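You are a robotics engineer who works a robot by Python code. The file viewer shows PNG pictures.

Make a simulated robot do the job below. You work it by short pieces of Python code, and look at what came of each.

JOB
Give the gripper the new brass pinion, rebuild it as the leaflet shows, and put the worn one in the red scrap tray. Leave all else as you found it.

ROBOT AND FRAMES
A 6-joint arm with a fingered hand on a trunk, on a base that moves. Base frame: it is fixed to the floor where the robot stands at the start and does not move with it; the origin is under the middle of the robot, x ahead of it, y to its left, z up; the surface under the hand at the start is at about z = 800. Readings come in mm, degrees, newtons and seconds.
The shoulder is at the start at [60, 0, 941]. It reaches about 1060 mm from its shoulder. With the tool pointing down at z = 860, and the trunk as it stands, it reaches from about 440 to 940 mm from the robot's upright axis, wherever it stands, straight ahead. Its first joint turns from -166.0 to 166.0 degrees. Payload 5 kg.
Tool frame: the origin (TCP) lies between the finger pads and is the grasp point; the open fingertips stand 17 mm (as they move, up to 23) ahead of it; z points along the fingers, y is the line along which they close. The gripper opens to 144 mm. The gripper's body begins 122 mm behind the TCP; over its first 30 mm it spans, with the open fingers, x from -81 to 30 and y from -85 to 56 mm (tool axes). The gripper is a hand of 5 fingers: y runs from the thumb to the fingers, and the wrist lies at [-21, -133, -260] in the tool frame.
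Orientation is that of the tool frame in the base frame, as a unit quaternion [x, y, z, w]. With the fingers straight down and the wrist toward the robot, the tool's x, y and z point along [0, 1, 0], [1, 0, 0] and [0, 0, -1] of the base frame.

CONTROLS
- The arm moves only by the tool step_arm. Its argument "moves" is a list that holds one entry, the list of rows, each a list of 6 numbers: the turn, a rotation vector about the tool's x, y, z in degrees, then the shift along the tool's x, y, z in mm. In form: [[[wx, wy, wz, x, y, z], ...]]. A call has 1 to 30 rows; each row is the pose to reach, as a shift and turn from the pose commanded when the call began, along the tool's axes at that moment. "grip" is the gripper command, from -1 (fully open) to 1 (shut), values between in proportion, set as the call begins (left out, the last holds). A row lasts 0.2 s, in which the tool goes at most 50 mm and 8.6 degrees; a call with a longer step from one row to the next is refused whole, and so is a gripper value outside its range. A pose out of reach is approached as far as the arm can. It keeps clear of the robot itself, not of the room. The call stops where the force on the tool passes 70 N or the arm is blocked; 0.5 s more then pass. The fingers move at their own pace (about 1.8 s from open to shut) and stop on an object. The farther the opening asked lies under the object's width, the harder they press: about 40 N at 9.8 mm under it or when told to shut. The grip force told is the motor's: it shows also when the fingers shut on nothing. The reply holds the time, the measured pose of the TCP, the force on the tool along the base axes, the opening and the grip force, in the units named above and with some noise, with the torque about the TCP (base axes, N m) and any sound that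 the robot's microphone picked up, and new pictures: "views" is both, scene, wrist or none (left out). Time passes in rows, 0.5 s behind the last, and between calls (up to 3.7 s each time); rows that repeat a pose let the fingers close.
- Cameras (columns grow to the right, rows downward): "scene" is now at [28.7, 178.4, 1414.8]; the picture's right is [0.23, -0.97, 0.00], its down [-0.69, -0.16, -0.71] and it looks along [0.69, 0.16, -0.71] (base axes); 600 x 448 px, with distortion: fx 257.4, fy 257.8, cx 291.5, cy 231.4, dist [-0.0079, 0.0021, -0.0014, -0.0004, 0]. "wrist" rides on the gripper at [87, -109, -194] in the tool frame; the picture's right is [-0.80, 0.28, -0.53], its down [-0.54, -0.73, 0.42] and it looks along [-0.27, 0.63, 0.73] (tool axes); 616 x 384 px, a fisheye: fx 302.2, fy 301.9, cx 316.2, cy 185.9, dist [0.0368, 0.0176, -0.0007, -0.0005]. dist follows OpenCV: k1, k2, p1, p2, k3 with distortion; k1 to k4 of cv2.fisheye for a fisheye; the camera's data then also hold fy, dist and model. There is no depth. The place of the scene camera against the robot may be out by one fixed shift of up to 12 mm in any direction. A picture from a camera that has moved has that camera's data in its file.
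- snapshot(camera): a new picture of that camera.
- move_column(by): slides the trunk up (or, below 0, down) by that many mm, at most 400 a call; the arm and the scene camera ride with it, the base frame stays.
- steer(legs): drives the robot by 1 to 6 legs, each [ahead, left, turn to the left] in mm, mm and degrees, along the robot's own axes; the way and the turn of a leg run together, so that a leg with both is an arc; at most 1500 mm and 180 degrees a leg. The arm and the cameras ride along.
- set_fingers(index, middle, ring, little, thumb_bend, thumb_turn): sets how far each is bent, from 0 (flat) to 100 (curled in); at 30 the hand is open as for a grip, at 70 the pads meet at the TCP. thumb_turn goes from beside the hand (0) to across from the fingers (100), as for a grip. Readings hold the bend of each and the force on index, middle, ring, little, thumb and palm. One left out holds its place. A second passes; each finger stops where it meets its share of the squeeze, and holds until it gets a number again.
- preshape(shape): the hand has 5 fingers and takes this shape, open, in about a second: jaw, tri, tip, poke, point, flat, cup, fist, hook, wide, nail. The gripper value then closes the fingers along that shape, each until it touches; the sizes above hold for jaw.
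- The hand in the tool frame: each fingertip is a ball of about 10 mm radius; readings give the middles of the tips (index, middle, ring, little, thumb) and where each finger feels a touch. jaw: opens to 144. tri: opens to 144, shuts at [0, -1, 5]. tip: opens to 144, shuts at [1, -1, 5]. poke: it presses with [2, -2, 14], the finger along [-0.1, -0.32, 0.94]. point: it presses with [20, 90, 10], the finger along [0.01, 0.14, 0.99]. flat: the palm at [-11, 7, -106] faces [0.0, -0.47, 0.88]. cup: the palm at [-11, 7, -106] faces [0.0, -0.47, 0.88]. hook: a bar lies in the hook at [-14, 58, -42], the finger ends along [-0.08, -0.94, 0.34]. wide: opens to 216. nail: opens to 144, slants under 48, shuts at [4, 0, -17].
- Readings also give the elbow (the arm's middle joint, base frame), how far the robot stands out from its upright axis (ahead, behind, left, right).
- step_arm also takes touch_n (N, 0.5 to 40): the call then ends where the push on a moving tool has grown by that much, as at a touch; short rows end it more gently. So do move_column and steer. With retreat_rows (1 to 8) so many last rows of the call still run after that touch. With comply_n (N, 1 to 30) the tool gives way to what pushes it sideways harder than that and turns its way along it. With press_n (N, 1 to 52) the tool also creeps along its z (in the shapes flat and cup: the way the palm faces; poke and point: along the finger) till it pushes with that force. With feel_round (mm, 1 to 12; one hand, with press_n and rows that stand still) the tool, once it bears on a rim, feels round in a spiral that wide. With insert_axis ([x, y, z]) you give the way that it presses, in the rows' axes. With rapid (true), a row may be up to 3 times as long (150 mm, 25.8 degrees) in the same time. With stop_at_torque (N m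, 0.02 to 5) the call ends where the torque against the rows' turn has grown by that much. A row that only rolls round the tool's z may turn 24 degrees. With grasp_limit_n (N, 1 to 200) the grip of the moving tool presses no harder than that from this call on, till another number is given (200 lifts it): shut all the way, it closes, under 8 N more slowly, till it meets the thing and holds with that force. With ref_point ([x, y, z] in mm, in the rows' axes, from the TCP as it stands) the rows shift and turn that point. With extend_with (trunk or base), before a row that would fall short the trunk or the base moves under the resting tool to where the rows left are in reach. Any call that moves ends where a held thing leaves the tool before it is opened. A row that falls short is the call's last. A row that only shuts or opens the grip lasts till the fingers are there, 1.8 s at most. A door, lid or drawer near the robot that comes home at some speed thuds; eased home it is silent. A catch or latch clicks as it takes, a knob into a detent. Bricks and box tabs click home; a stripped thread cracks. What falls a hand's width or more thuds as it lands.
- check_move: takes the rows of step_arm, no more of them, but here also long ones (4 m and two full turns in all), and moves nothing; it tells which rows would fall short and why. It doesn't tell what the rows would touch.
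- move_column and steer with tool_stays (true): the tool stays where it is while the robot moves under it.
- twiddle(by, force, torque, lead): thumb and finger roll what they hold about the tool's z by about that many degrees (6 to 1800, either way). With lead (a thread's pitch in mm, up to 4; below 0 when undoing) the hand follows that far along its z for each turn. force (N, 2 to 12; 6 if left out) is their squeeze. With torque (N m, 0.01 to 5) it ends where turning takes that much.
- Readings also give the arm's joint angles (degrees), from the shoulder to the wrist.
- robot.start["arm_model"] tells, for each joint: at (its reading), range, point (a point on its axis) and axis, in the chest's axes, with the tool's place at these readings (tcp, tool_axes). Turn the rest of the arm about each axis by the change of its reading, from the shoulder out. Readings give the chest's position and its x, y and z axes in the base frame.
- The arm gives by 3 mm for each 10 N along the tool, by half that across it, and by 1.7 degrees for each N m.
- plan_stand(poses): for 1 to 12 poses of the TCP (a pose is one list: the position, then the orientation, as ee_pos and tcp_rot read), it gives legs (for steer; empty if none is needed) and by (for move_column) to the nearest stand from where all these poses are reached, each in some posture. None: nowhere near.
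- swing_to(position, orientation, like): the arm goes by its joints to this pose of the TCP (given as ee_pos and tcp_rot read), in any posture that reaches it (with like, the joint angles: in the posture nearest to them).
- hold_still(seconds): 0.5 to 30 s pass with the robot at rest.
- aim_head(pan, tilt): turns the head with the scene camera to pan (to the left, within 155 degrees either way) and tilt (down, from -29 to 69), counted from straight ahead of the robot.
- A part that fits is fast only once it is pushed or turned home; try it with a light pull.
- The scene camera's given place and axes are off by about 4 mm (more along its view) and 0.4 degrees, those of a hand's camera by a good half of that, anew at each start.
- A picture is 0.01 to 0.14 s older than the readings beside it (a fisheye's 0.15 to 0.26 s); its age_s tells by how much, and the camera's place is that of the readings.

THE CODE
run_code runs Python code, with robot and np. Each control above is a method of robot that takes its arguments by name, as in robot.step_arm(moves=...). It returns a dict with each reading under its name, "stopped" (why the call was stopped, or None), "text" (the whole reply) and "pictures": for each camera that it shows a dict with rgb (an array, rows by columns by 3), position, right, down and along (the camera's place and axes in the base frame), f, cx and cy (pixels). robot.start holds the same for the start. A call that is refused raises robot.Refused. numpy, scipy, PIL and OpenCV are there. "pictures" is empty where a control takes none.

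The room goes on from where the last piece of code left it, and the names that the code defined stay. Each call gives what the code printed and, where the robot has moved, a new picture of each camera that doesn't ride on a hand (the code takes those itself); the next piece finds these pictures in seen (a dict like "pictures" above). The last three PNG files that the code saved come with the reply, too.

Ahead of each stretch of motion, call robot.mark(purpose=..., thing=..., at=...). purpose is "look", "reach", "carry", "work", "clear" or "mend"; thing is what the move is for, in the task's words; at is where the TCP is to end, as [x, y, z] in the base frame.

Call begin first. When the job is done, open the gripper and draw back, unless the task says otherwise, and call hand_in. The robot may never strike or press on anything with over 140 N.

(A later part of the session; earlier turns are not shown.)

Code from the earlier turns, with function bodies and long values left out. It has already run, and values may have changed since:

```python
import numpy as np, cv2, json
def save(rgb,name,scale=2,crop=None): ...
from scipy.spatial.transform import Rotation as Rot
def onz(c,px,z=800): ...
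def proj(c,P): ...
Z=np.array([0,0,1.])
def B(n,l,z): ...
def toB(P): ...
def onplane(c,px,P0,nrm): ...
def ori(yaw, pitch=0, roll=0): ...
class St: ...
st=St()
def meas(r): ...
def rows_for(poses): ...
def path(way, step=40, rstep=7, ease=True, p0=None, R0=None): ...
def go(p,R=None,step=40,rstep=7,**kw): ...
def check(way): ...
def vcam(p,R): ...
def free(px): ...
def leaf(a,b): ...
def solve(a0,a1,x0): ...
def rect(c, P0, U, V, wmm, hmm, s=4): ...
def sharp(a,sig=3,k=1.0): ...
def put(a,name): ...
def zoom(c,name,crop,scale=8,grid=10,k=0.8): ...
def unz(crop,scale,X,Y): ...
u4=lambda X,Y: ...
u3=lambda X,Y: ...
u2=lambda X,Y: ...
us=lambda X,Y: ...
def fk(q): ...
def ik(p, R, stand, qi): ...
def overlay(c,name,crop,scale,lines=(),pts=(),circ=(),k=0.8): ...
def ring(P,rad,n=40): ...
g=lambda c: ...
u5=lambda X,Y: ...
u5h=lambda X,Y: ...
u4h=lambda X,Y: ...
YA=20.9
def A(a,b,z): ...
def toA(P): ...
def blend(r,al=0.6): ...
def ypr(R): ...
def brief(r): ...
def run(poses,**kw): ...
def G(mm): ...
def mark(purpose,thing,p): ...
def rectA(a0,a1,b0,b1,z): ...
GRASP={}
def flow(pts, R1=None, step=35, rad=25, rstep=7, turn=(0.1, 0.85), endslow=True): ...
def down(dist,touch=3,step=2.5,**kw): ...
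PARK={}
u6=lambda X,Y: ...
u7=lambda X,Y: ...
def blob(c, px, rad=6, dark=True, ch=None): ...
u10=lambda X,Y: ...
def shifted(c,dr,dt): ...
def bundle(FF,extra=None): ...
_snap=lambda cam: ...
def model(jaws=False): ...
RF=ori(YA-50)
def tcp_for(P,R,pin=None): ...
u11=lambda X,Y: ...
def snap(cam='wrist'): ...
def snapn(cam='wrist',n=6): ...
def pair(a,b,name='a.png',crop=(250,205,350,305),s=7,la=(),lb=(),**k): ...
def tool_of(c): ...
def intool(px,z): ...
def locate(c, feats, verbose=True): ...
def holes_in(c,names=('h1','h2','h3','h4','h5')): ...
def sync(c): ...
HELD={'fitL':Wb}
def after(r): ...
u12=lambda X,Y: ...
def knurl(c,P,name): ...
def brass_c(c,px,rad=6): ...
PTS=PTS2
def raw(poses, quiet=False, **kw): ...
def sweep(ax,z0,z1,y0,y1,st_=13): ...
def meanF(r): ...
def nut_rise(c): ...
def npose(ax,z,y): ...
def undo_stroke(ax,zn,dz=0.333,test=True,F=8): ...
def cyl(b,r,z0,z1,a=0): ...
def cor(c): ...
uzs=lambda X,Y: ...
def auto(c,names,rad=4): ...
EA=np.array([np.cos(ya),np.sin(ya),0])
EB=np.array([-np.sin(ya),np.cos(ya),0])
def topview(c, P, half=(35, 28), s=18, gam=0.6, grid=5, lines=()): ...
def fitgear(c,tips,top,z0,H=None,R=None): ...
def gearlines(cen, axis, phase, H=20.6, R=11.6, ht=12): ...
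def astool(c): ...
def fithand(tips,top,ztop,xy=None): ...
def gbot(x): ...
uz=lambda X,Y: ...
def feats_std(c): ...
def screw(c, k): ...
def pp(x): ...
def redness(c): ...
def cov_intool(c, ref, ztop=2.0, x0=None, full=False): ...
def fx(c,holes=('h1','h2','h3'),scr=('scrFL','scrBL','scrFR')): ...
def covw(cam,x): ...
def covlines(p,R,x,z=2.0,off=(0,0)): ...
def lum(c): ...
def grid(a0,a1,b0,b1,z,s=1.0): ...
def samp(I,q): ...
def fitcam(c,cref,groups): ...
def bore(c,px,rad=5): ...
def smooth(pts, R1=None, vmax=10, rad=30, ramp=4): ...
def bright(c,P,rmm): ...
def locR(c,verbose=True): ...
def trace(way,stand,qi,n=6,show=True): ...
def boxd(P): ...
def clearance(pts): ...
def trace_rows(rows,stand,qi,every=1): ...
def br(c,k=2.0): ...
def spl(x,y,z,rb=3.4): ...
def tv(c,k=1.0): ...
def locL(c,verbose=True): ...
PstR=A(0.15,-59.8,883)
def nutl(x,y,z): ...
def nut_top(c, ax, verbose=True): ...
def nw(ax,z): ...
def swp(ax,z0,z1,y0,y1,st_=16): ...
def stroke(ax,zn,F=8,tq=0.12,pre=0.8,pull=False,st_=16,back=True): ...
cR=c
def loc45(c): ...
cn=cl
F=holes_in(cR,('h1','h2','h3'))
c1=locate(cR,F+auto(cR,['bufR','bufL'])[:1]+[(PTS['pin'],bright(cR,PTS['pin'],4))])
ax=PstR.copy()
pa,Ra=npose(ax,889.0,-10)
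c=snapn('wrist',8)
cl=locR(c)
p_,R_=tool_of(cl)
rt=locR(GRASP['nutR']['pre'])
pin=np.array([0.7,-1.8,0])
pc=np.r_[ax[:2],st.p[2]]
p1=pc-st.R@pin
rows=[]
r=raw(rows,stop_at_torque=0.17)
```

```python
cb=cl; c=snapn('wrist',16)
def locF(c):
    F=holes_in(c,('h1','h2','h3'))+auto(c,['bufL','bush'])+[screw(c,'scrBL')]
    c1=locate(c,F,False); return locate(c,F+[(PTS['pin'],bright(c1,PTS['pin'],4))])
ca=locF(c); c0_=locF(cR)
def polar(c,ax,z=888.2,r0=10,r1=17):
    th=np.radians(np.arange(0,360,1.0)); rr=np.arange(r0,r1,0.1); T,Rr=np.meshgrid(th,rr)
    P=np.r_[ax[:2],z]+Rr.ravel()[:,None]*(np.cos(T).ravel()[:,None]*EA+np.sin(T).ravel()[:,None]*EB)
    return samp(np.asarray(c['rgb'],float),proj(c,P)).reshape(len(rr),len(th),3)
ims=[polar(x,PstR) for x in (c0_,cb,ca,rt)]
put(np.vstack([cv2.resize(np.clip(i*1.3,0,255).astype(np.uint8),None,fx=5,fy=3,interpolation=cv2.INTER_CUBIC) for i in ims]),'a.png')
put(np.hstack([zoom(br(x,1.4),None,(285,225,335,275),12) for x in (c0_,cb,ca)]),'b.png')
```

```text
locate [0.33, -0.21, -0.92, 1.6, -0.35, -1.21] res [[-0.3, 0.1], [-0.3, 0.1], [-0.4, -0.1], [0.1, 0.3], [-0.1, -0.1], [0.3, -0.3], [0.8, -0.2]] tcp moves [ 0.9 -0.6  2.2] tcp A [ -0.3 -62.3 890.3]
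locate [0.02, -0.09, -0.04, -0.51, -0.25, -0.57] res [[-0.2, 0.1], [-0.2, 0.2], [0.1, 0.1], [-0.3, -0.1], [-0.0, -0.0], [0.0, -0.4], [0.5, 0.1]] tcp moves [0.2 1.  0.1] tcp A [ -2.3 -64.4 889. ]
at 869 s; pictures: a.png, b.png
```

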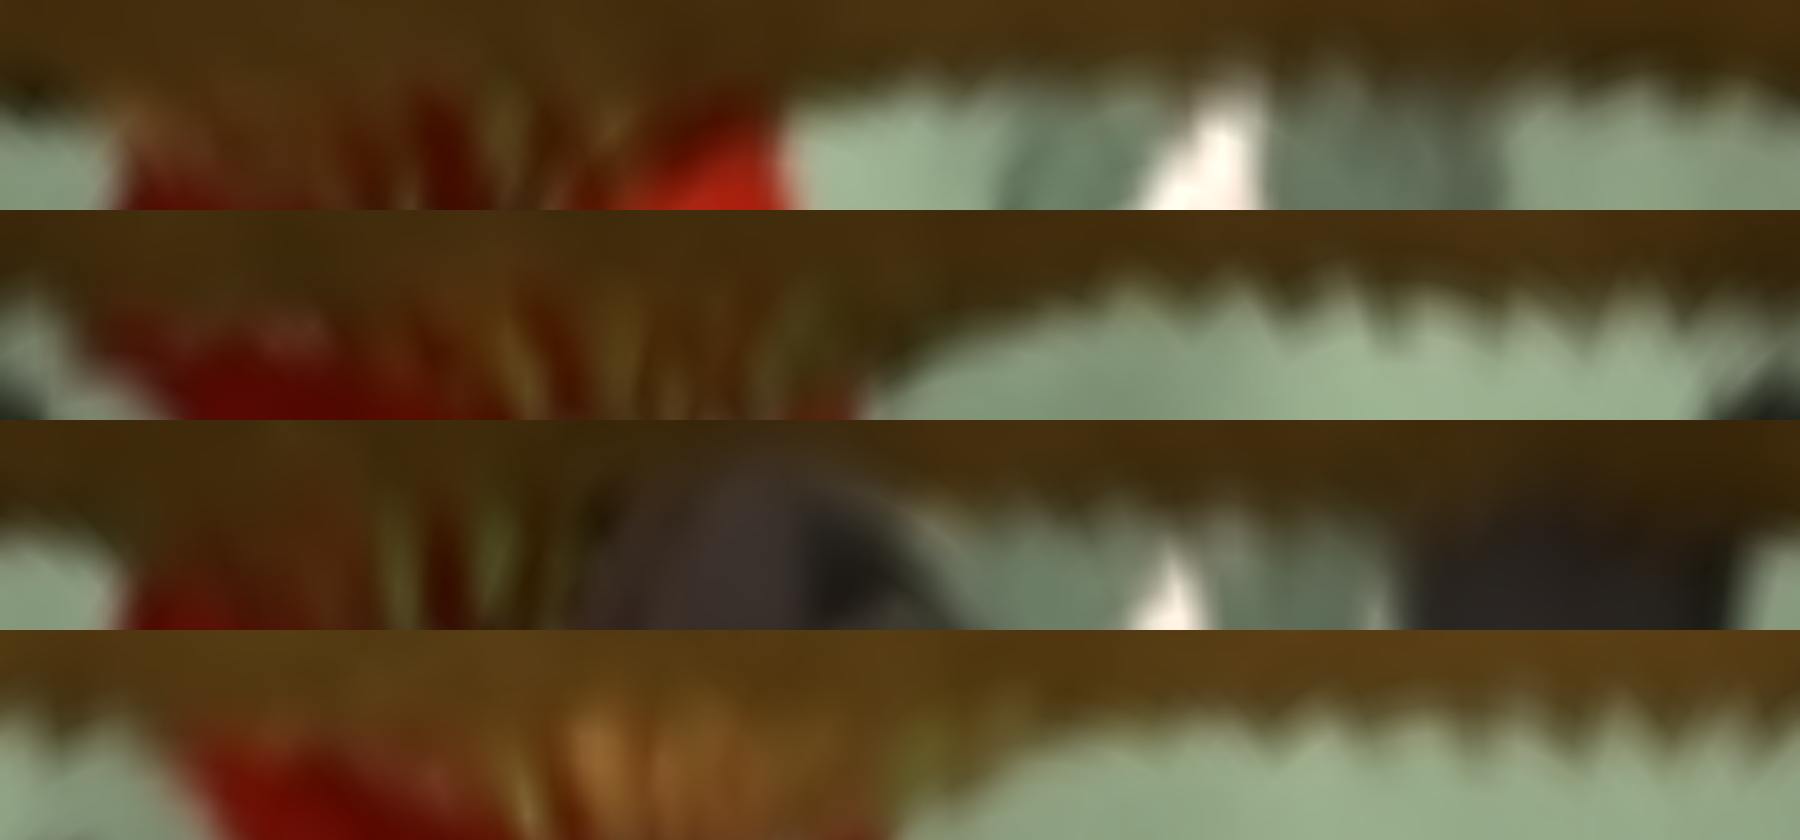

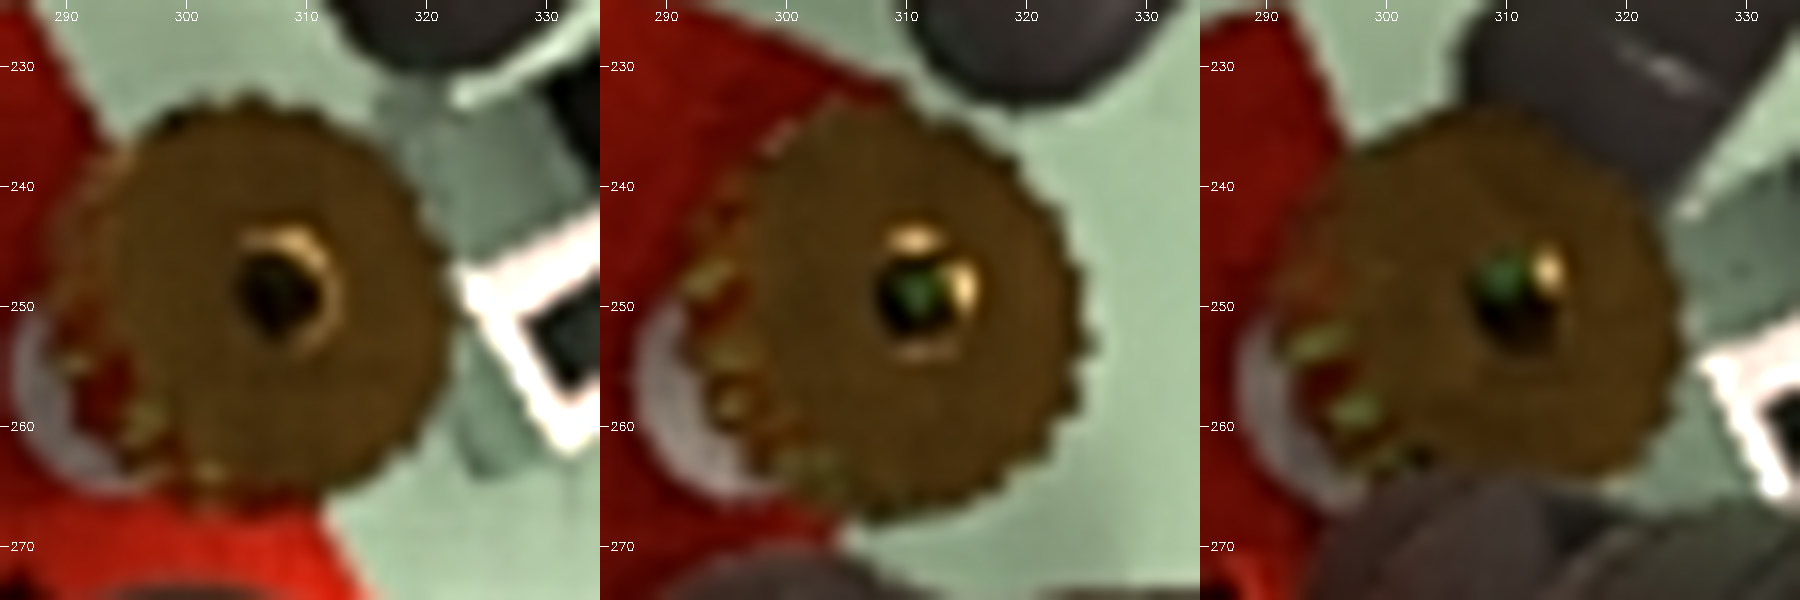

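```python
Fm=np.array(r['contact_force']); pc=st.p+st.R@pin+np.r_[Fm[:2]*0.25,0]; R0=st.R.copy()
rows=[(pc-R0@pin,R0)]*2
for dy in (-2,-5,-8,-10,-10,-10):
    R=Rot.from_euler('z',dy,degrees=True).as_matrix()@R0; rows.append((pc-R@pin,R))
r=raw(rows,stop_at_torque=0.2,grip=1,grasp_limit_n=20)
c=snapn('wrist',12); cd=locF(c)
ims=[polar(x,PstR) for x in (cb,ca,cd,rt)]
put(np.vstack([cv2.resize(np.clip(i*1.3,0,255).astype(np.uint8),None,fx=5,fy=3,interpolation=cv2.INTER_CUBIC) for i in ims]),'a.png')
put(np.hstack([zoom(br(x,1.4),None,(285,225,335,275),12) for x in (ca,cd)]),'b.png')
```

```text
t 870.7 A [ -2.6 -64.6 887.2] ypr [-39.07, -0.15, -0.05] F [-6.6, -3.8, -0.3] T [-0.04, 0.01, 0.27] open 23.6 gf 19.7 ff [15.6, 0.1, 0.1, 0.0, 22.5, 0.0] tips [ 0.  18.6  5.3] [ -2.3 -21.2   3.1] stopped None
    ['mean force: [-5.83, -4.28, 0.02]', 'touch: [[0.8, 12.0, 4.3], -, -, -, [1.5, -14.5, 3.1]]']
locate [-0.04, -0.04, 0.02, -0.61, 0.03, -0.33] res [[-0.1, -0.0], [-0.1, 0.1], [-0.0, 0.1], [-0.3, -0.1], [0.1, 0.1], [-0.0, -0.3], [0.4, 0.1]] tcp moves [-0.1  0.9 -0.2] tcp A [ -2.2 -63.6 888.4]
at 871 s; pictures: scene, a.png, b.png
```

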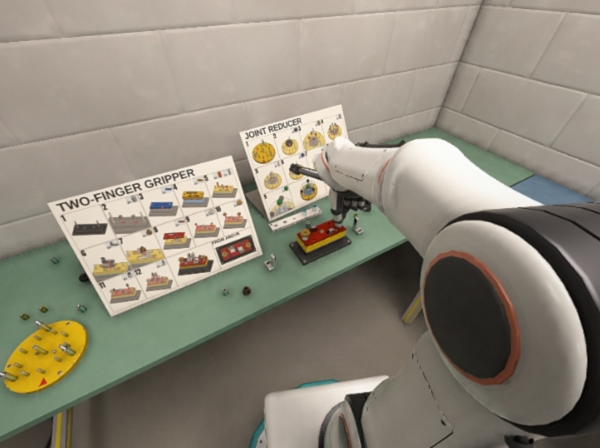

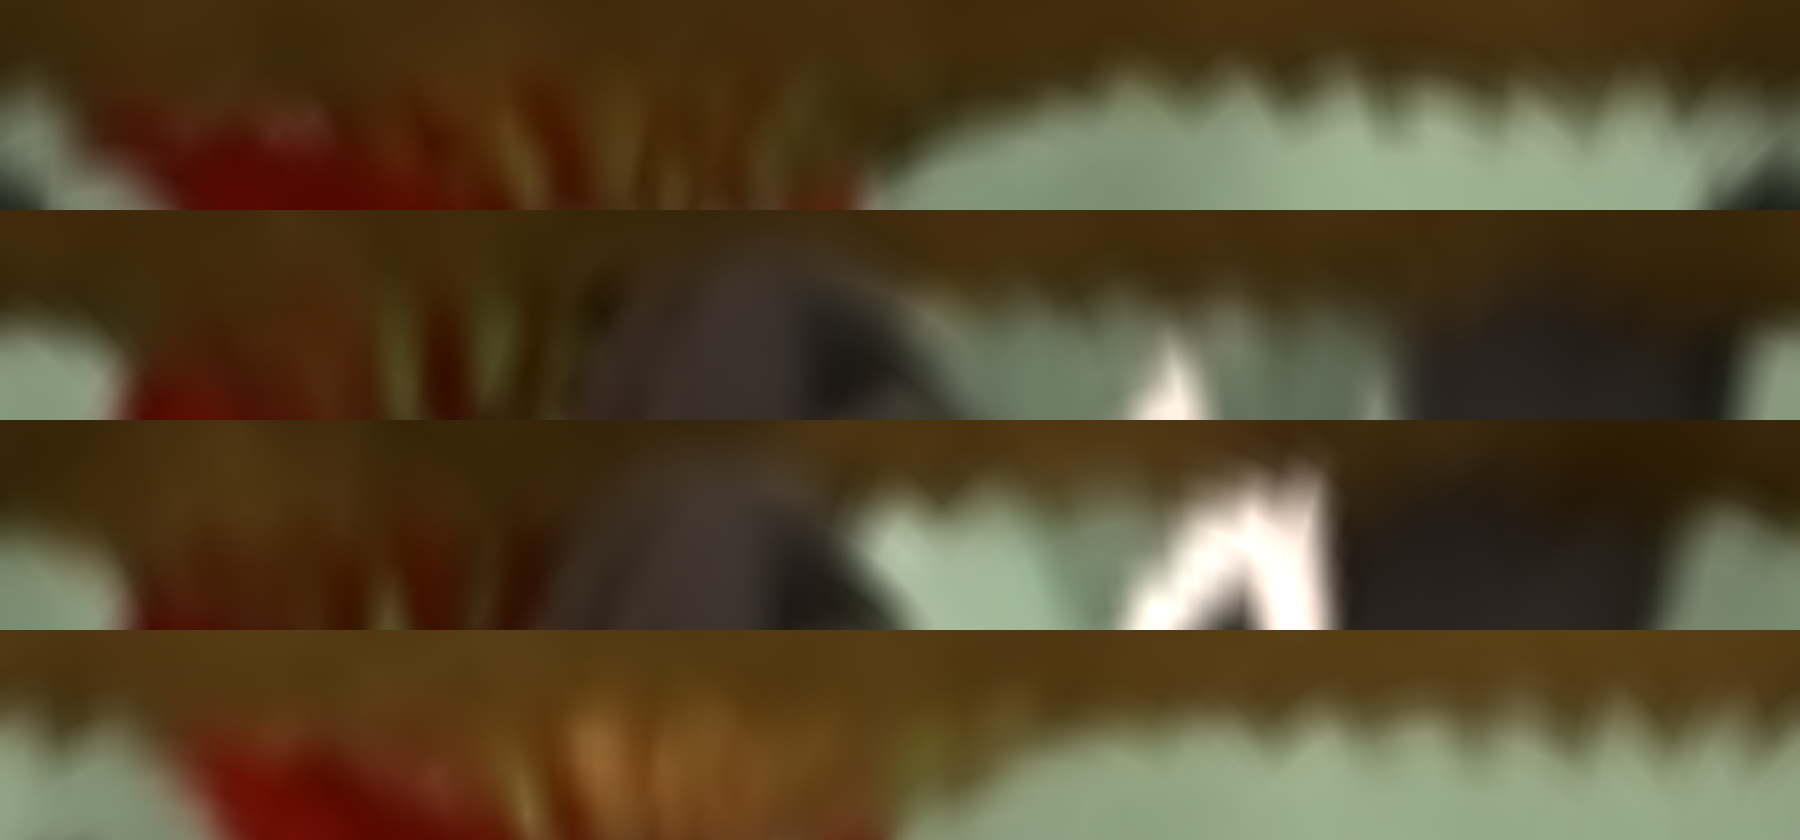

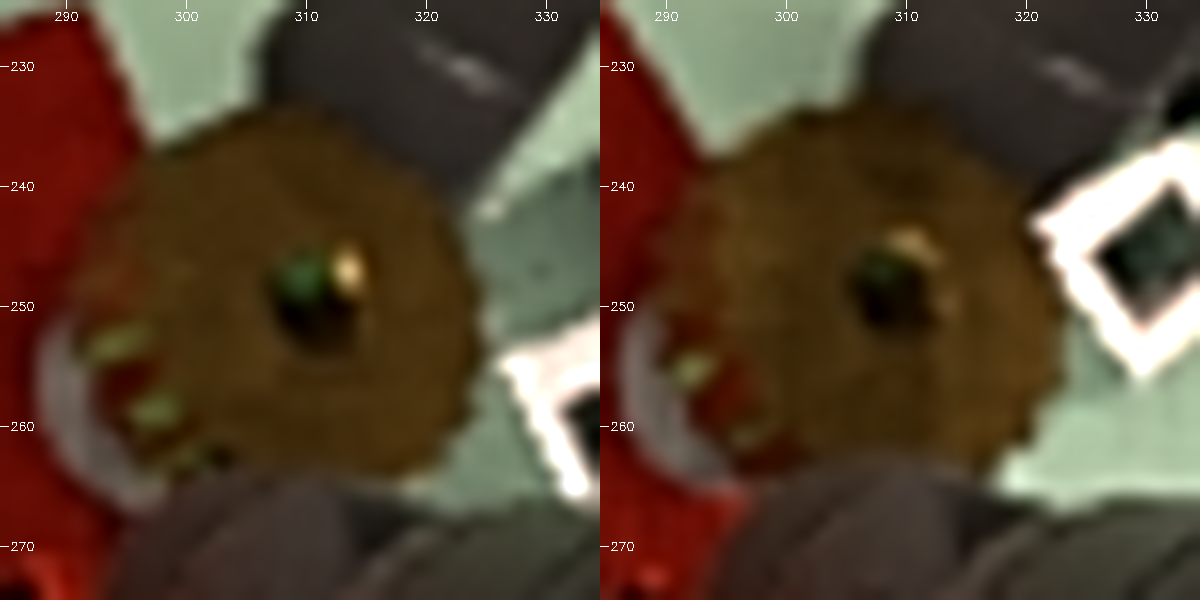

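```python
print(toA(st.p), ypr(st.R))
```

```text
[ -0.3 -62.3 889.2] [-39.   -0.1  -0.1]
at 871 s; pictures: none, as the robot has not moved
```

```python
for D,nm in ((GRASP,'GRASP'),(PARK,'PARK'),(HELD,'HELD')):
    for k,v in D.items():
        if isinstance(v,dict):
            print(nm,k,{kk:(type(vv).__name__ if not isinstance(vv,np.ndarray) or vv.size>3 else toA(vv).round(1).tolist()) for kk,vv in v.items()})
        else: print(nm,k,type(v))
print({k:toA(v).round(1).tolist() for k,v in PTS.items()})
print(st.last['text'])
```

```text
GRASP jawL {'pose': 'tuple', 'cmd': 'tuple', 'img': 'dict', 'pre': 'dict', 'r': 'dict'}
GRASP jawR {'pose': 'tuple', 'img': 'dict', 'pre': 'dict', 'r': 'dict'}
GRASP fitR {'pose': 'tuple', 'img': 'dict', 'pre': 'dict', 'r': 'dict'}
GRASP fitL {'pose': 'tuple', 'img': 'dict', 'pre': 'dict', 'r': 'dict'}
GRASP nutR {'pose': 'tuple', 'img': 'dict', 'pre': 'dict', 'r': 'dict'}
GRASP nutL {'pose': 'tuple', 'img': 'dict', 'pre': 'dict', 'r': 'dict'}
GRASP spR {'pose': 'tuple', 'img': 'dict', 'pre': 'dict', 'r': 'dict'}
GRASP spL {'pose': 'tuple', 'img': 'dict', 'pre': 'dict', 'r': 'dict'}
GRASP cov {'pose': 'tuple', 'img': 'dict', 'pre': 'dict', 'r': 'dict'}
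GRASP pinion {'pose': 'tuple', 'img': 'dict', 'pre': 'dict', 'r': 'dict'}
GRASP new {'pose': 'tuple', 'img': 'dict', 'pre': 'dict', 'r': 'dict'}
PARK jawL {'pose': 'tuple', 'img': 'dict', 'free': 'dict'}
PARK jawR {'pose': 'tuple', 'img': 'dict', 'free': 'dict', 'freepose': 'tuple'}
PARK fitR {'pose': 'tuple', 'free': 'dict'}
PARK fitL {'pose': 'tuple', 'free': 'dict'}
PARK nutR {'pose': 'tuple', 'img': 'dict', 'free': 'dict'}
PARK nutL {'pose': 'tuple', 'img': 'dict', 'free': 'dict'}
PARK spR {'pose': 'tuple', 'img': 'dict', 'free': 'dict'}
PARK spL {'pose': 'tuple', 'img': 'dict', 'free': 'dict'}
PARK cov {'pose': 'tuple', 'img': 'dict', 'r': 'dict', 'free': 'dict', 'freepose': 'tuple'}
PARK worn {'pose': 'tuple', 'img': 'dict', 'free': 'dict', 'freepose': 'tuple'}
HELD fitL {'position': [-18.7, 175.7, 1101.0], 'right': [-491.0, 463.1, 0.5], 'down': [-491.4, 464.0, -0.4], 'along': [-490.4, 463.2, -0.7], 'f': 'float', 'cx': 'float', 'cy': 'float', 'fy': 'float', 'dist': 'ndarray', 'model': 'str', 'age_s': 'float', 'rgb': 'ndarray', 'raw': 'dict'}
HELD nutL {'position': [-120.0, -13.3, 1104.3], 'right': [-489.7, 463.8, 0.5], 'down': [-490.3, 463.0, -0.4], 'along': [-490.1, 464.3, -0.7], 'f': 'float', 'cx': 'float', 'cy': 'float', 'fy': 'float', 'dist': 'ndarray', 'model': 'str', 'age_s': 'float', 'rgb': 'ndarray', 'raw': 'dict'}
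HELD spR {'position': [-108.0, 24.5, 1078.8], 'right': [-490.3, 463.0, 0.5], 'down': [-491.3, 463.3, -0.4], 'along': [-489.9, 463.6, -0.7], 'f': 'float', 'cx': 'float', 'cy': 'float', 'fy': 'float', 'dist': 'ndarray', 'model': 'str', 'age_s': 'float', 'rgb': 'ndarray', 'raw': 'dict'}
HELD spL {'position': [-109.1, 145.8, 1077.0], 'right': [-490.3, 463.0, 0.5], 'down': [-491.3, 463.3, -0.4], 'along': [-489.9, 463.6, -0.7], 'f': 'float', 'cx': 'float', 'cy': 'float', 'fy': 'float', 'dist': 'ndarray', 'model': 'str', 'age_s': 'float', 'rgb': 'ndarray', 'raw': 'dict'}
HELD cov {'position': [-110.6, 86.3, 1093.0], 'right': [-490.3, 463.0, 0.5], 'down': [-491.3, 463.3, -0.4], 'along': [-489.9, 463.6, -0.7], 'f': 'float', 'cx': 'float', 'cy': 'float', 'fy': 'float', 'dist': 'ndarray', 'model': 'str', 'age_s': 'float', 'rgb': 'ndarray', 'raw': 'dict'}
HELD covpose <class 'tuple'>
HELD worn {'position': [-61.4, 123.7, 1080.2], 'right': [-490.6, 463.0, 0.5], 'down': [-491.4, 463.6, -0.4], 'along': [-490.1, 463.3, -0.7], 'f': 'float', 'cx': 'float', 'cy': 'float', 'fy': 'float', 'dist': 'ndarray', 'model': 'str', 'age_s': 'float', 'rgb': 'ndarray', 'raw': 'dict'}
{'nutL': [-0.3, 59.8, 888.4], 'nutR': [0.2, -59.9, 887.8], 'fitL': [-17.1, 37.9, 884.6], 'fitR': [17.3, -37.9, 883.8], 'jawL': [-0.2, 11.8, 923.7], 'jawR': [-0.2, -12.1, 923.3], 'covBL': [26.8, 70.9, 864.8], 'covFL': [-28.0, 70.5, 863.6], 'covFR': [-27.0, -71.0, 861.8], 'covBR': [27.6, -70.1, 864.0], 'scrFL': [-37.4, 81.9, 812.2], 'scrFR': [-36.8, -81.7, 812.0], 'scrBL': [36.8, 82.0, 812.4], 'jawLBL': [24.8, 29.8, 879.2], 'bush': [89.2, -6.7, 822.4], 'bufL': [15.1, 39.8, 862.6], 'bufR': [-15.2, -39.9, 862.3], 'h1': [138.8, 90.3, 812.5], 'h2': [139.0, 54.6, 812.3], 'h3': [139.4, 18.6, 812.1], 'h4': [139.4, -23.2, 812.1], 'h5':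 [139.7, -65.0, 811.9], 'hs2': [130.4, -80.9, 813.1], 'lfBR': [52.0, 177.6, 805.9], 'scrBR': [37.4, -82.3, 810.7], 'pin': [-0.3, 0.4, 862.8]}
time_s: 870.7
ee_pos: [644.4, -319.6, 887.2]
tcp_rot: [0.903, 0.43, -0.001, 0.001]
contact_force: [-6.6, -3.8, -0.3]
mean force: [-5.83, -4.28, 0.02]
torque: [-0.04, 0.01, 0.27]
opening: 23.6
grip_force: 19.7
shape: tip
bend: [65.0, 100.0, 100.0, 100.0, 63.0, 100.0]
finger forces: [15.6, 0.1, 0.1, 0.0, 22.5, 0.0]
fingertips: [[0.0, 18.6, 5.3], [-11.8, -2.7, -81.6], [-35.8, -6.1, -92.7], [-52.5, -8.3, -99.9], [-2.3, -21.2, 3.1]]
touch: [[0.8, 12.0, 4.3], -, -, -, [1.5, -14.5, 3.1]]
joint angles: [2.1, -3.1, 0.0, 119.4, -47.3, 44.4, 48.5]
elbow: [138.5, -235.3, 1298.6]
joints allow a turn about the tool's z of: [190.0, -20.0]
trunk travel left (down, up): [-349.0, 241.0]
robot x, y, heading: [63.7, -234.1, -0.3]
stands out: [643.0, 319.0, 319.0, 319.0]
chest position: [61.0, -232.3, 940.3]
chest axes: [[1.0, -0.0071, -0.0003], [0.0071, 1.0, 0.0], [0.0003, 0.0, 1.0]]
head pan, tilt: [-8.0, 45.0]
at 871 s; pictures: none, as the robot has not moved
```

```python
for k in ('fitR','fitL'):
    g=GRASP[k]; print(k,toA(g['pose'][0]),ypr(g['pose'][1]), 'img tcp',toA(tool_of(g['img'])[0]),'pre',toA(tool_of(g['pre'])[0]), 'raw' in g['img'])
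    brief(g['r'])
    p=PARK[k]; print('park',toA(p['pose'][0]),ypr(p['pose'][1]),'free',toA(tool_of(p['free'])[0]),ypr(tool_of(p['free'])[1]))
im=lambda c:np.asarray(c['rgb'],float)
put(np.vstack([np.hstack([im(GRASP['fitR']['pre']),im(GRASP['fitR']['img'])]),np.hstack([im(PARK['fitR']['free']),im(PARK['fitL']['free'])]),np.hstack([im(HELD['fitL']),im(snapn('wrist',3))])]),'a.png')
save(snapn('scene',4)['rgb'],'b.png',2)
```

```text
fitR [ 18.5 -38.4 884.1] [-29.3  -0.1   0.2] img tcp [ 20.8 -39.6 883. ] pre [ 20.7 -39.6 882.7] True
t 50.9 A [ 18.5 -38.4 884.1] ypr [-29.33, -0.14, 0.21] F [0.8, 0.3, -0.4] T [-0.01, -0.01, -0.02] open 6.5 gf 10.1 ff [10.0, 0.0, 0.1, 0.0, 9.9, 0.0] tips [1.9 9.  6.2] [  0.1 -16.9   3.7] stopped None
    ['mean force: [0.14, 0.02, 0.22]', 'touch: [[1.5, 3.2, 6.5], -, -, -, [-1.1, -9.0, 4.6]]']
park [143.3 -65.8 830.4] [-29.2   0.1  -0.3] free [145.5 -66.2 831.5] [-29.1   0.1  -0.3]
fitL [-17.1  34.8 883.3] [-29.3  -0.1   0.3] img tcp [-15.3  34.  883. ] pre [-15.   33.9 883.1] True
t 64.6 A [-17.1  34.8 883.3] ypr [-29.33, -0.08, 0.31] F [-1.7, 0.5, -0.3] T [0.01, -0.01, -0.02] open 7.5 gf 8.9 ff [7.7, 0.0, 0.0, 0.0, 9.0, 0.1] tips [ 2.2 10.4  5.3] [  0.1 -18.5   4. ] stopped None
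    ['mean force: [-0.44, -0.02, 0.16]', 'touch: [[2.1, 2.7, 5.9], -, -, -, [1.8, -10.0, 4.7]]']
park [140.9 -27.2 830.8] [-28.7   0.1  -0.3] free [142.8 -27.5 831.1] [-28.7   0.1  -0.4]
at 871 s; pictures: a.png, b.png
```

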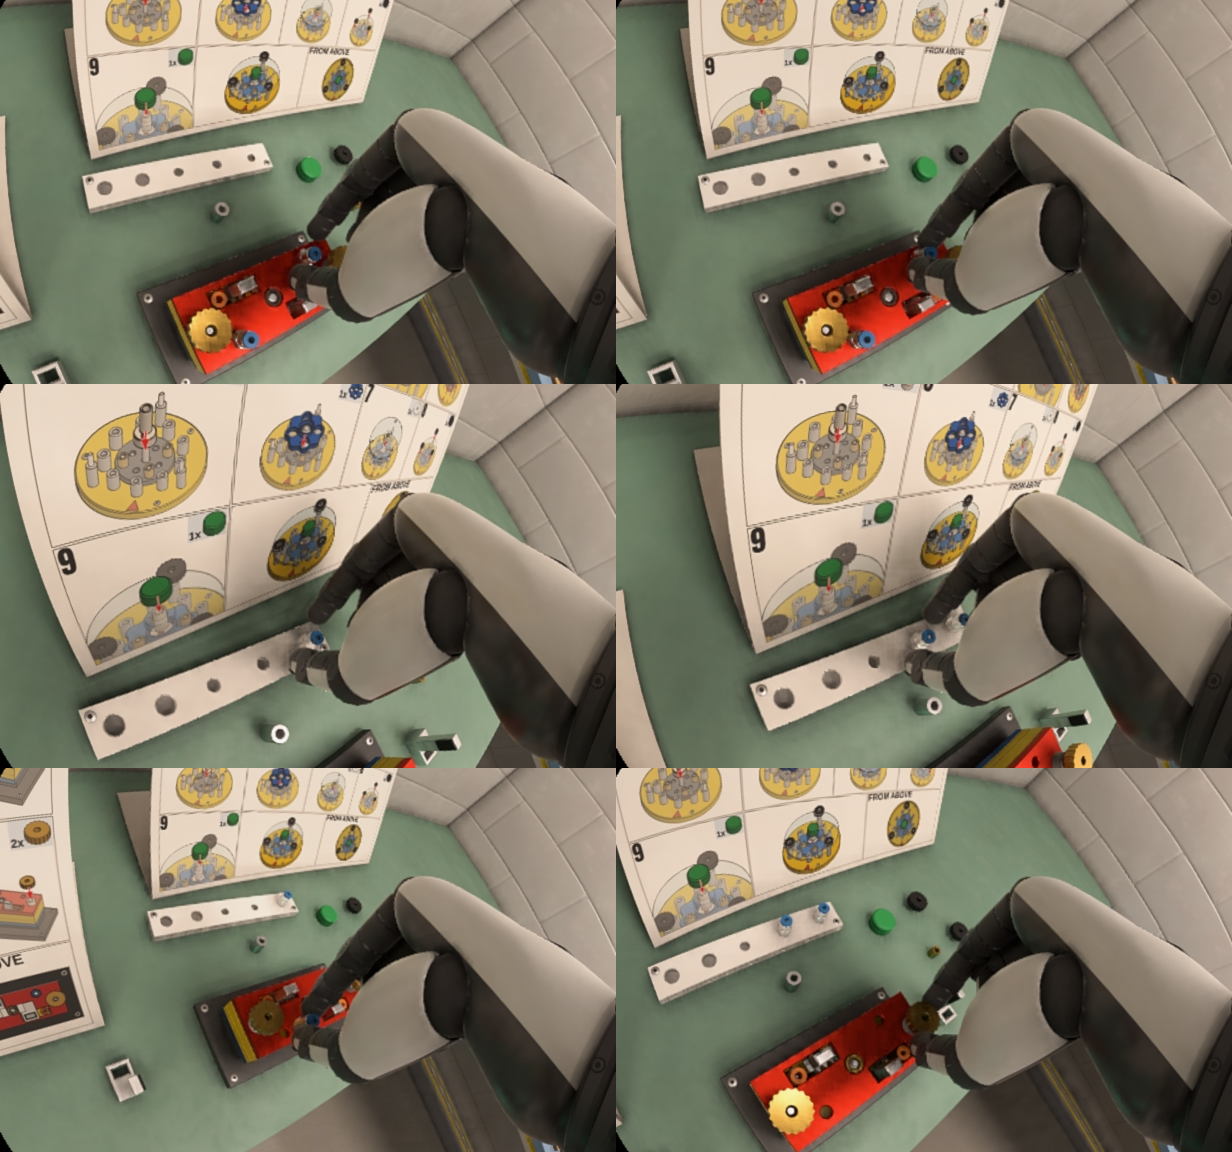

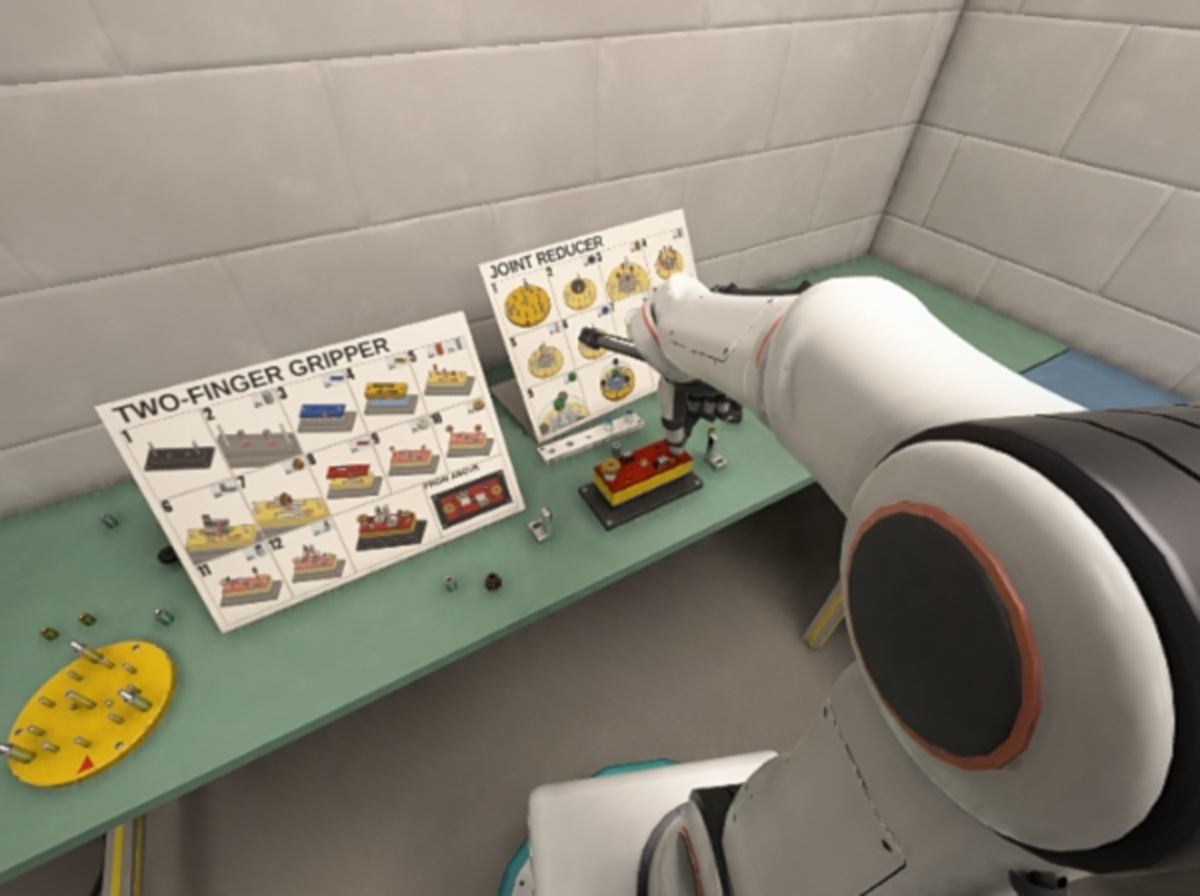

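```python
crop=(270,215,350,295)
row1=np.hstack([zoom(tv(c,1.3),None,crop,5,10) for c in (GRASP['fitR']['pre'],GRASP['fitR']['img'],GRASP['fitL']['pre'],GRASP['fitL']['img'])])
row2=np.hstack([zoom(tv(c,1.3),None,crop,5,10) for c in (PARK['fitR']['free'],PARK['fitL']['free'],HELD['fitL'],HELD['fitL'])])
put(np.vstack([row1,row2]),'a.png')
c=snapn('wrist',6)
zoom(c,'b.png',(150,115,240,180),12,10)
import inspect
```

```text
at 871 s; pictures: a.png, b.png
```

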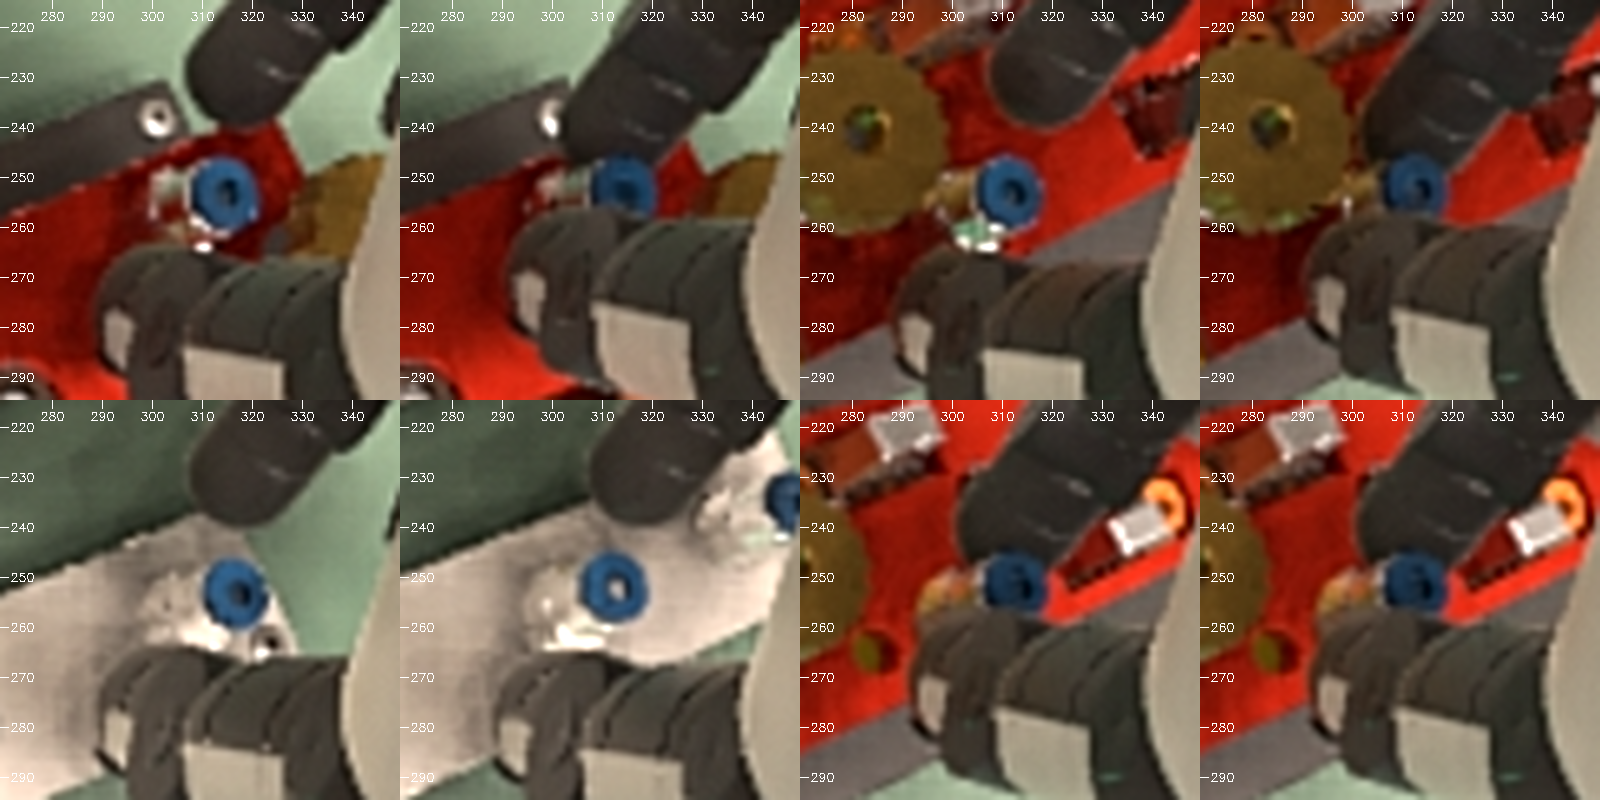

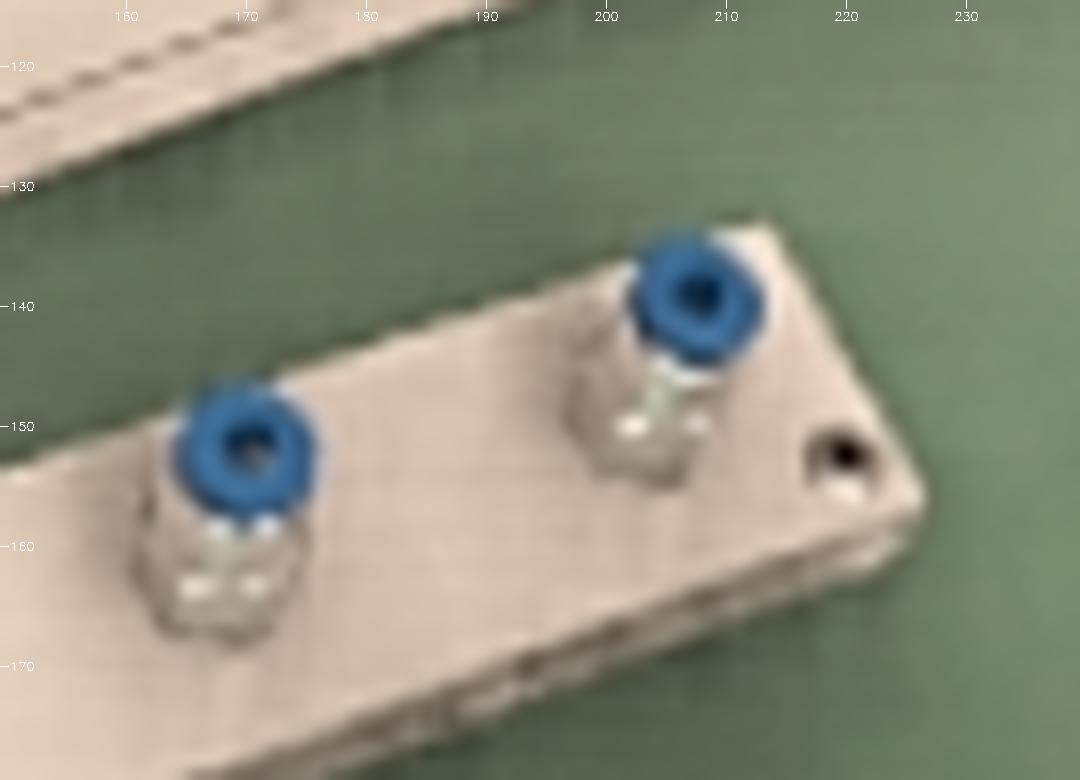

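```python
def blue(c,px,rad=10):
    im=np.asarray(c['rgb'],float); v=(im[...,2]-im[...,0])/(im.sum(2)+30); x,y=px
    for it in range(4):
        x0,y0=int(round(x)),int(round(y)); yy,xx=np.mgrid[y0-rad:y0+rad+1,x0-rad:x0+rad+1]; w=v[yy,xx]; d=np.hypot(xx-x,yy-y)
        m=np.clip((w-0.02)/0.14,0,1)*(d<rad)
        # fill the bore
        from scipy import ndimage as ni
        f=ni.binary_fill_holes(m>0.5); inner=ni.binary_erosion(f,iterations=1); m=np.where(inner,1,m)
        x,y=(m*xx).sum()/m.sum(),(m*yy).sum()/m.sum()
    return np.array([x,y]),np.sqrt(m.sum()/np.pi)
for nm,cc,px in [('gR pre',GRASP['fitR']['pre'],(314,253)),('gL pre',GRASP['fitL']['pre'],(312,253)),('gL img',GRASP['fitL']['img'],(312,253)),('pR',PARK['fitR']['free'],(317,253)),('pL',PARK['fitL']['free'],(312,252)),('held',HELD['fitL'],(312,252))]:
    b,rr=blue(cc,px); print(nm,b.round(2),round(rr,2),intool(b,-1).round(1),intool(b,-2).round(1))
c=snapn('wrist',8)
cd=locF(c)
for nm,px in (('L',(170,152)),('R',(207.5,139.5))):
    b,rr=blue(c,px); print(nm,b.round(2),round(rr,2),[toA(onz(cd,b,z)).round(1).tolist() for z in (830,831,832)])
# located original grasp pictures
for k in ('fitR','fitL'):
    g=GRASP[k]['pre']
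    try:
        gd=locate(g,holes_in(g,('h1','h2','h3'))+auto(g,['bush'])+[screw(g,'scrBL')])
    except Exception as e: print(e)
print(ypr(RF),ypr(st.R))
```

```text
gR pre [314.5 253.4] 6.41 [-0.6 -4.2 -1. ] [-0.2 -4.8 -2. ]
gL pre [311.1 253.2] 5.97 [ 2.2 -5.5 -1. ] [ 2.6 -6.1 -2. ]
gL img [312.3 250.9] 5.78 [ 1.8 -3.3 -1. ] [ 2.3 -3.9 -2. ]
pR [316.6 253.1] 6.37 [-2.3 -3.  -1. ] [-1.8 -3.6 -2. ]
pL [312.3 251.8] 6.39 [ 1.6 -4.  -1. ] [ 2.  -4.5 -2. ]
held [312.5 250.6] 5.8 [ 1.8 -3.  -1. ] [ 2.2 -3.5 -2. ]
locate [-0.04, -0.04, 0.02, -0.61, 0.03, -0.33] res [[-0.1, -0.0], [-0.1, 0.1], [-0.0, 0.1], [-0.3, -0.1], [0.1, 0.1], [-0.0, -0.3], [0.4, 0.1]] tcp moves [-0.1  0.9 -0.2] tcp A [ -2.2 -63.6 888.4]
L [170.  152.2] 5.65 [[141.4, -23.6, 830.0], [140.9, -23.2, 831.0], [140.4, -22.8, 832.0]]
R [207.4 139.4] 5.12 [[141.8, -65.9, 830.0], [141.3, -65.3, 831.0], [140.8, -64.7, 832.0]]
locate [0.02, 0.01, -0.05, 0.48, -0.04, -0.43] res [[-0.2, -0.0], [0.1, 0.1], [-0.1, 0.0], [0.3, -0.1], [0.0, 0.0]] tcp moves [-0.1 -0.2  0.7] tcp A [ 20.5 -39.8 883.4]
locate [0.06, -0.02, -0.05, 0.21, -0.11, -0.95] res [[-0.2, -0.1], [-0.1, 0.1], [-0.1, -0.1], [0.3, -0.1], [0.1, 0.2]] tcp moves [-0.1  0.4  0.9] tcp A [-14.9  34.3 884. ]
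[-29.1   0.    0. ] [-39.   -0.1  -0.1]
at 871 s; pictures: none, as the robot has not moved
```

```python
sync(cd); st.p=st.p+np.array([0.85,0.6,0]); st.R=ori(YA-60)
p0=st.p.copy()
mark('clear','brass thumb nut',p0+Z*30)
raw([(p0,st.R)],grip=G(31),grasp_limit_n=200)
FT=np.array([1.3,-3.2,-1.0])   # middle of the blue cap in the tool frame, as gripped
topL=A(140.6,-23.0,831.3)
gp=topL-RF@FT; print(toA(gp))
hov=gp+Z*24
w1=[(p0+Z*z,st.R) for z in (4,13)]
st_p=st.p.copy(); st.p=p0+Z*13
w2=flow([p0+Z*32,A(60,-48,918),hov+Z*25,hov],RF,step=32,rad=22)
st.p=st_p
print([toA(p).round(0).tolist() for p,R in w1+w2])
raw(w1+w2[:2],quiet=True) if False else None
mark('reach','blue-top fitting',gp)
r=run(w1+w2+[w2[-1]])
c=snapn('wrist',6); save(c['rgb'],'a.png',2)
```

```text
t 872.5 A [ -2.6 -62.3 887.4] ypr [-38.92, -0.31, -0.11] F [0.4, -0.3, -0.2] T [-0.01, -0.03, -0.02] open 32.6 gf 0.0 ff [0.0, 0.0, 0.0, 0.1, 0.2, 0.0] tips [ 1.2 22.1  4.9] [ -1.  -25.2   3.6] stopped None
    ['mean force: [-2.58, -2.16, 0.85]']
[141.7 -26.3 830.3]
[[-1.0, -63.0, 892.0], [-1.0, -63.0, 901.0], [1.0, -63.0, 912.0], [20.0, -58.0, 920.0], [50.0, -51.0, 918.0], [79.0, -43.0, 909.0], [106.0, -36.0, 896.0], [132.0, -29.0, 881.0], [141.0, -26.0, 864.0], [142.0, -26.0, 854.0]]
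t 874.9 A [140.3 -25.  856.7] ypr [-29.07, -0.14, 0.21] F [-0.8, 0.5, 1.0] T [-0.03, 0.0, 0.04] open 32.6 gf 0.0 ff [0.1, 0.1, 0.1, 0.1, 0.0, 0.0] tips [-0.3 25.9  5.3] [ -0.9 -27.4   3.8] stopped None
at 875 s; pictures: scene, a.png
```

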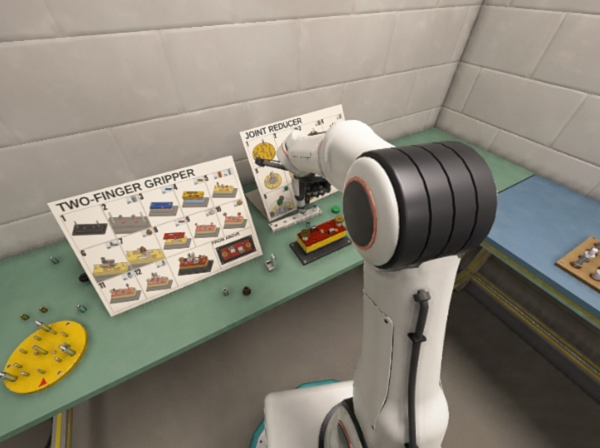

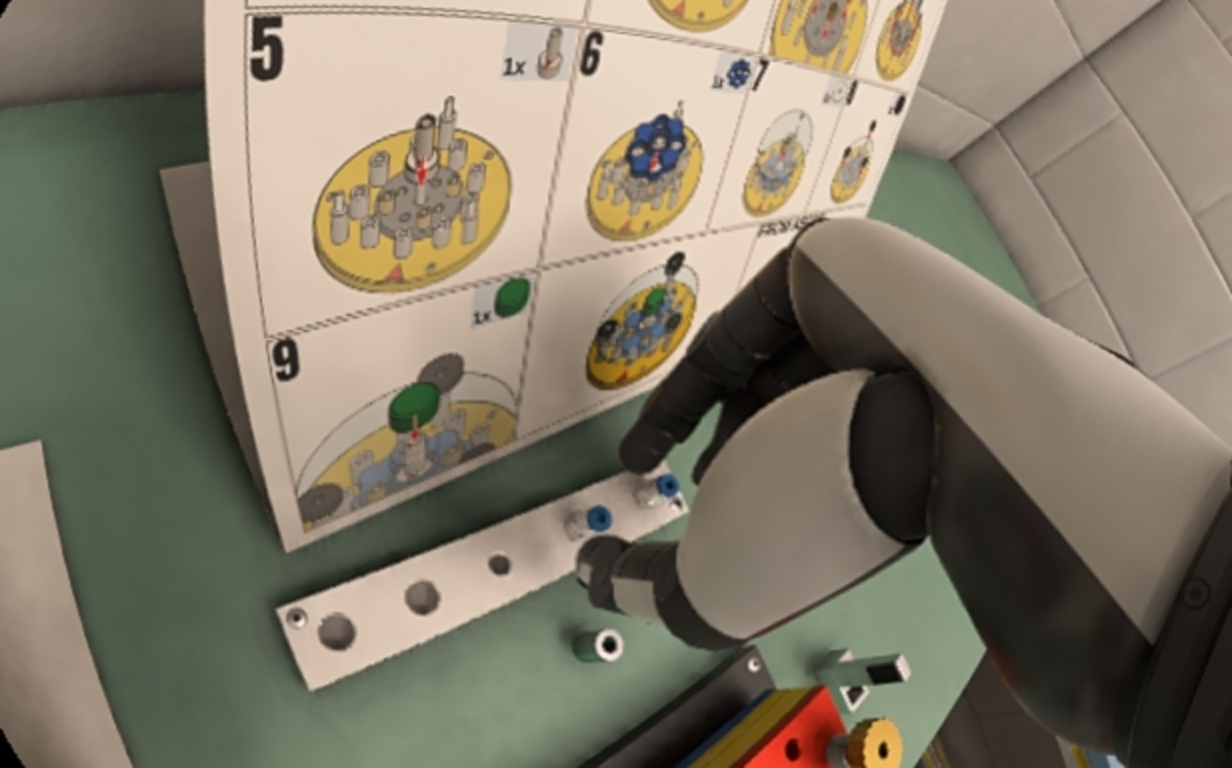

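```python
c=snapn('wrist',8)
def locH(c,verbose=True):
    return locate(c,holes_in(c,('h1','h2','h3'))+auto(c,['bush'])+[screw(c,'scrBR')],verbose)
ch=locH(c)
b,rr=blue(c,proj(ch,topL)[0]); print(b,rr,[toA(onz(ch,b,z)).round(1).tolist() for z in (830,831,832)])
def tri(rays):
    M=np.zeros((3,3)); v=np.zeros(3)
    for cc,px in rays:
        o=np.array(cc['position']); d=onz(cc,px,800)-o; d/=np.linalg.norm(d); Pm=np.eye(3)-np.outer(d,d); M+=Pm; v+=Pm@o
    return np.linalg.solve(M,v)
tL=tri([(ch,b),(cd,np.array([170.,152.2]))]); print('L',toA(tL))
b2,rr=blue(c,proj(ch,A(141,-65,831.5))[0]); tR=tri([(ch,b2),(cd,np.array([207.4,139.4]))]); print('R',toA(tR),b2,rr)
print(toA(st.p),toA(tool_of(ch)[0]),ypr(tool_of(ch)[1]))
```

```text
locate [0.0, -0.11, 0.2, -0.54, -0.13, 0.55] res [[-0.0, -0.1], [-0.1, 0.0], [0.1, -0.3], [0.5, 0.2], [-1.4, 0.1]] tcp moves [ 0.5  0.7 -1. ] tcp A [141.9 -24.6 855.5]
[299.3 259. ] 5.866438992201758 [[139.8, -23.8, 830.0], [139.8, -23.1, 831.0], [139.8, -22.5, 832.0]]
L [139.9 -22.4 832.6]
R [140.6 -64.5 832.2] [333.6 242.2] 5.1780938918561
[140.8 -25.5 855.7] [141.9 -24.6 855.5] [-29.    0.1   0.3]
at 875 s; pictures: none, as the robot has not moved
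```

```python
sync(ch); st.R=RF
topL=A(139.9,-22.8,831.6); gp=topL-RF@FT; print(toA(gp))
p0=st.p.copy()
way=[(p0+(gp-p0)*np.array([min(1,f*1.6),min(1,f*1.6),f]),RF) for f in (0.25,0.6,0.85,1,1)]
r=raw(way,grip=G(24))
c=snapn('wrist',6); ch=locH(c) if False else locate(c,holes_in(c,('h1','h2','h3'))+auto(c,['bush']))
b,rr=blue(c,(312,252)); print(b,rr,intool(b,-1).round(1))
pair(tv(PARK['fitL']['free'],1.2),tv(c,1.2),crop=(270,215,350,295),s=7)
```

```text
[141.  -26.1 830.6]
t 876.8 A [140.2 -27.2 828.8] ypr [-29.07, -0.14, 0.21] F [0.1, 0.1, -0.2] T [0.02, 0.02, 0.0] open 23.7 gf 0.1 ff [0.1, 0.0, 0.0, 0.1, 0.1, 0.1] tips [ 0.8 21.9  6.2] [ -0.5 -22.8   3.5] stopped None
locate [0.08, -0.03, 0.01, -0.41, -1.23, -0.38] res [[0.0, -0.0], [-0.3, 0.0], [0.1, -0.1], [0.2, -0.0]] tcp moves [1.3 0.8 0.6] tcp A [141.3 -27.  830.6]
[313.2 250.9] 6.599644900012919 [ 1.1 -2.9 -1. ]
at 877 s; pictures: scene, a.png
```

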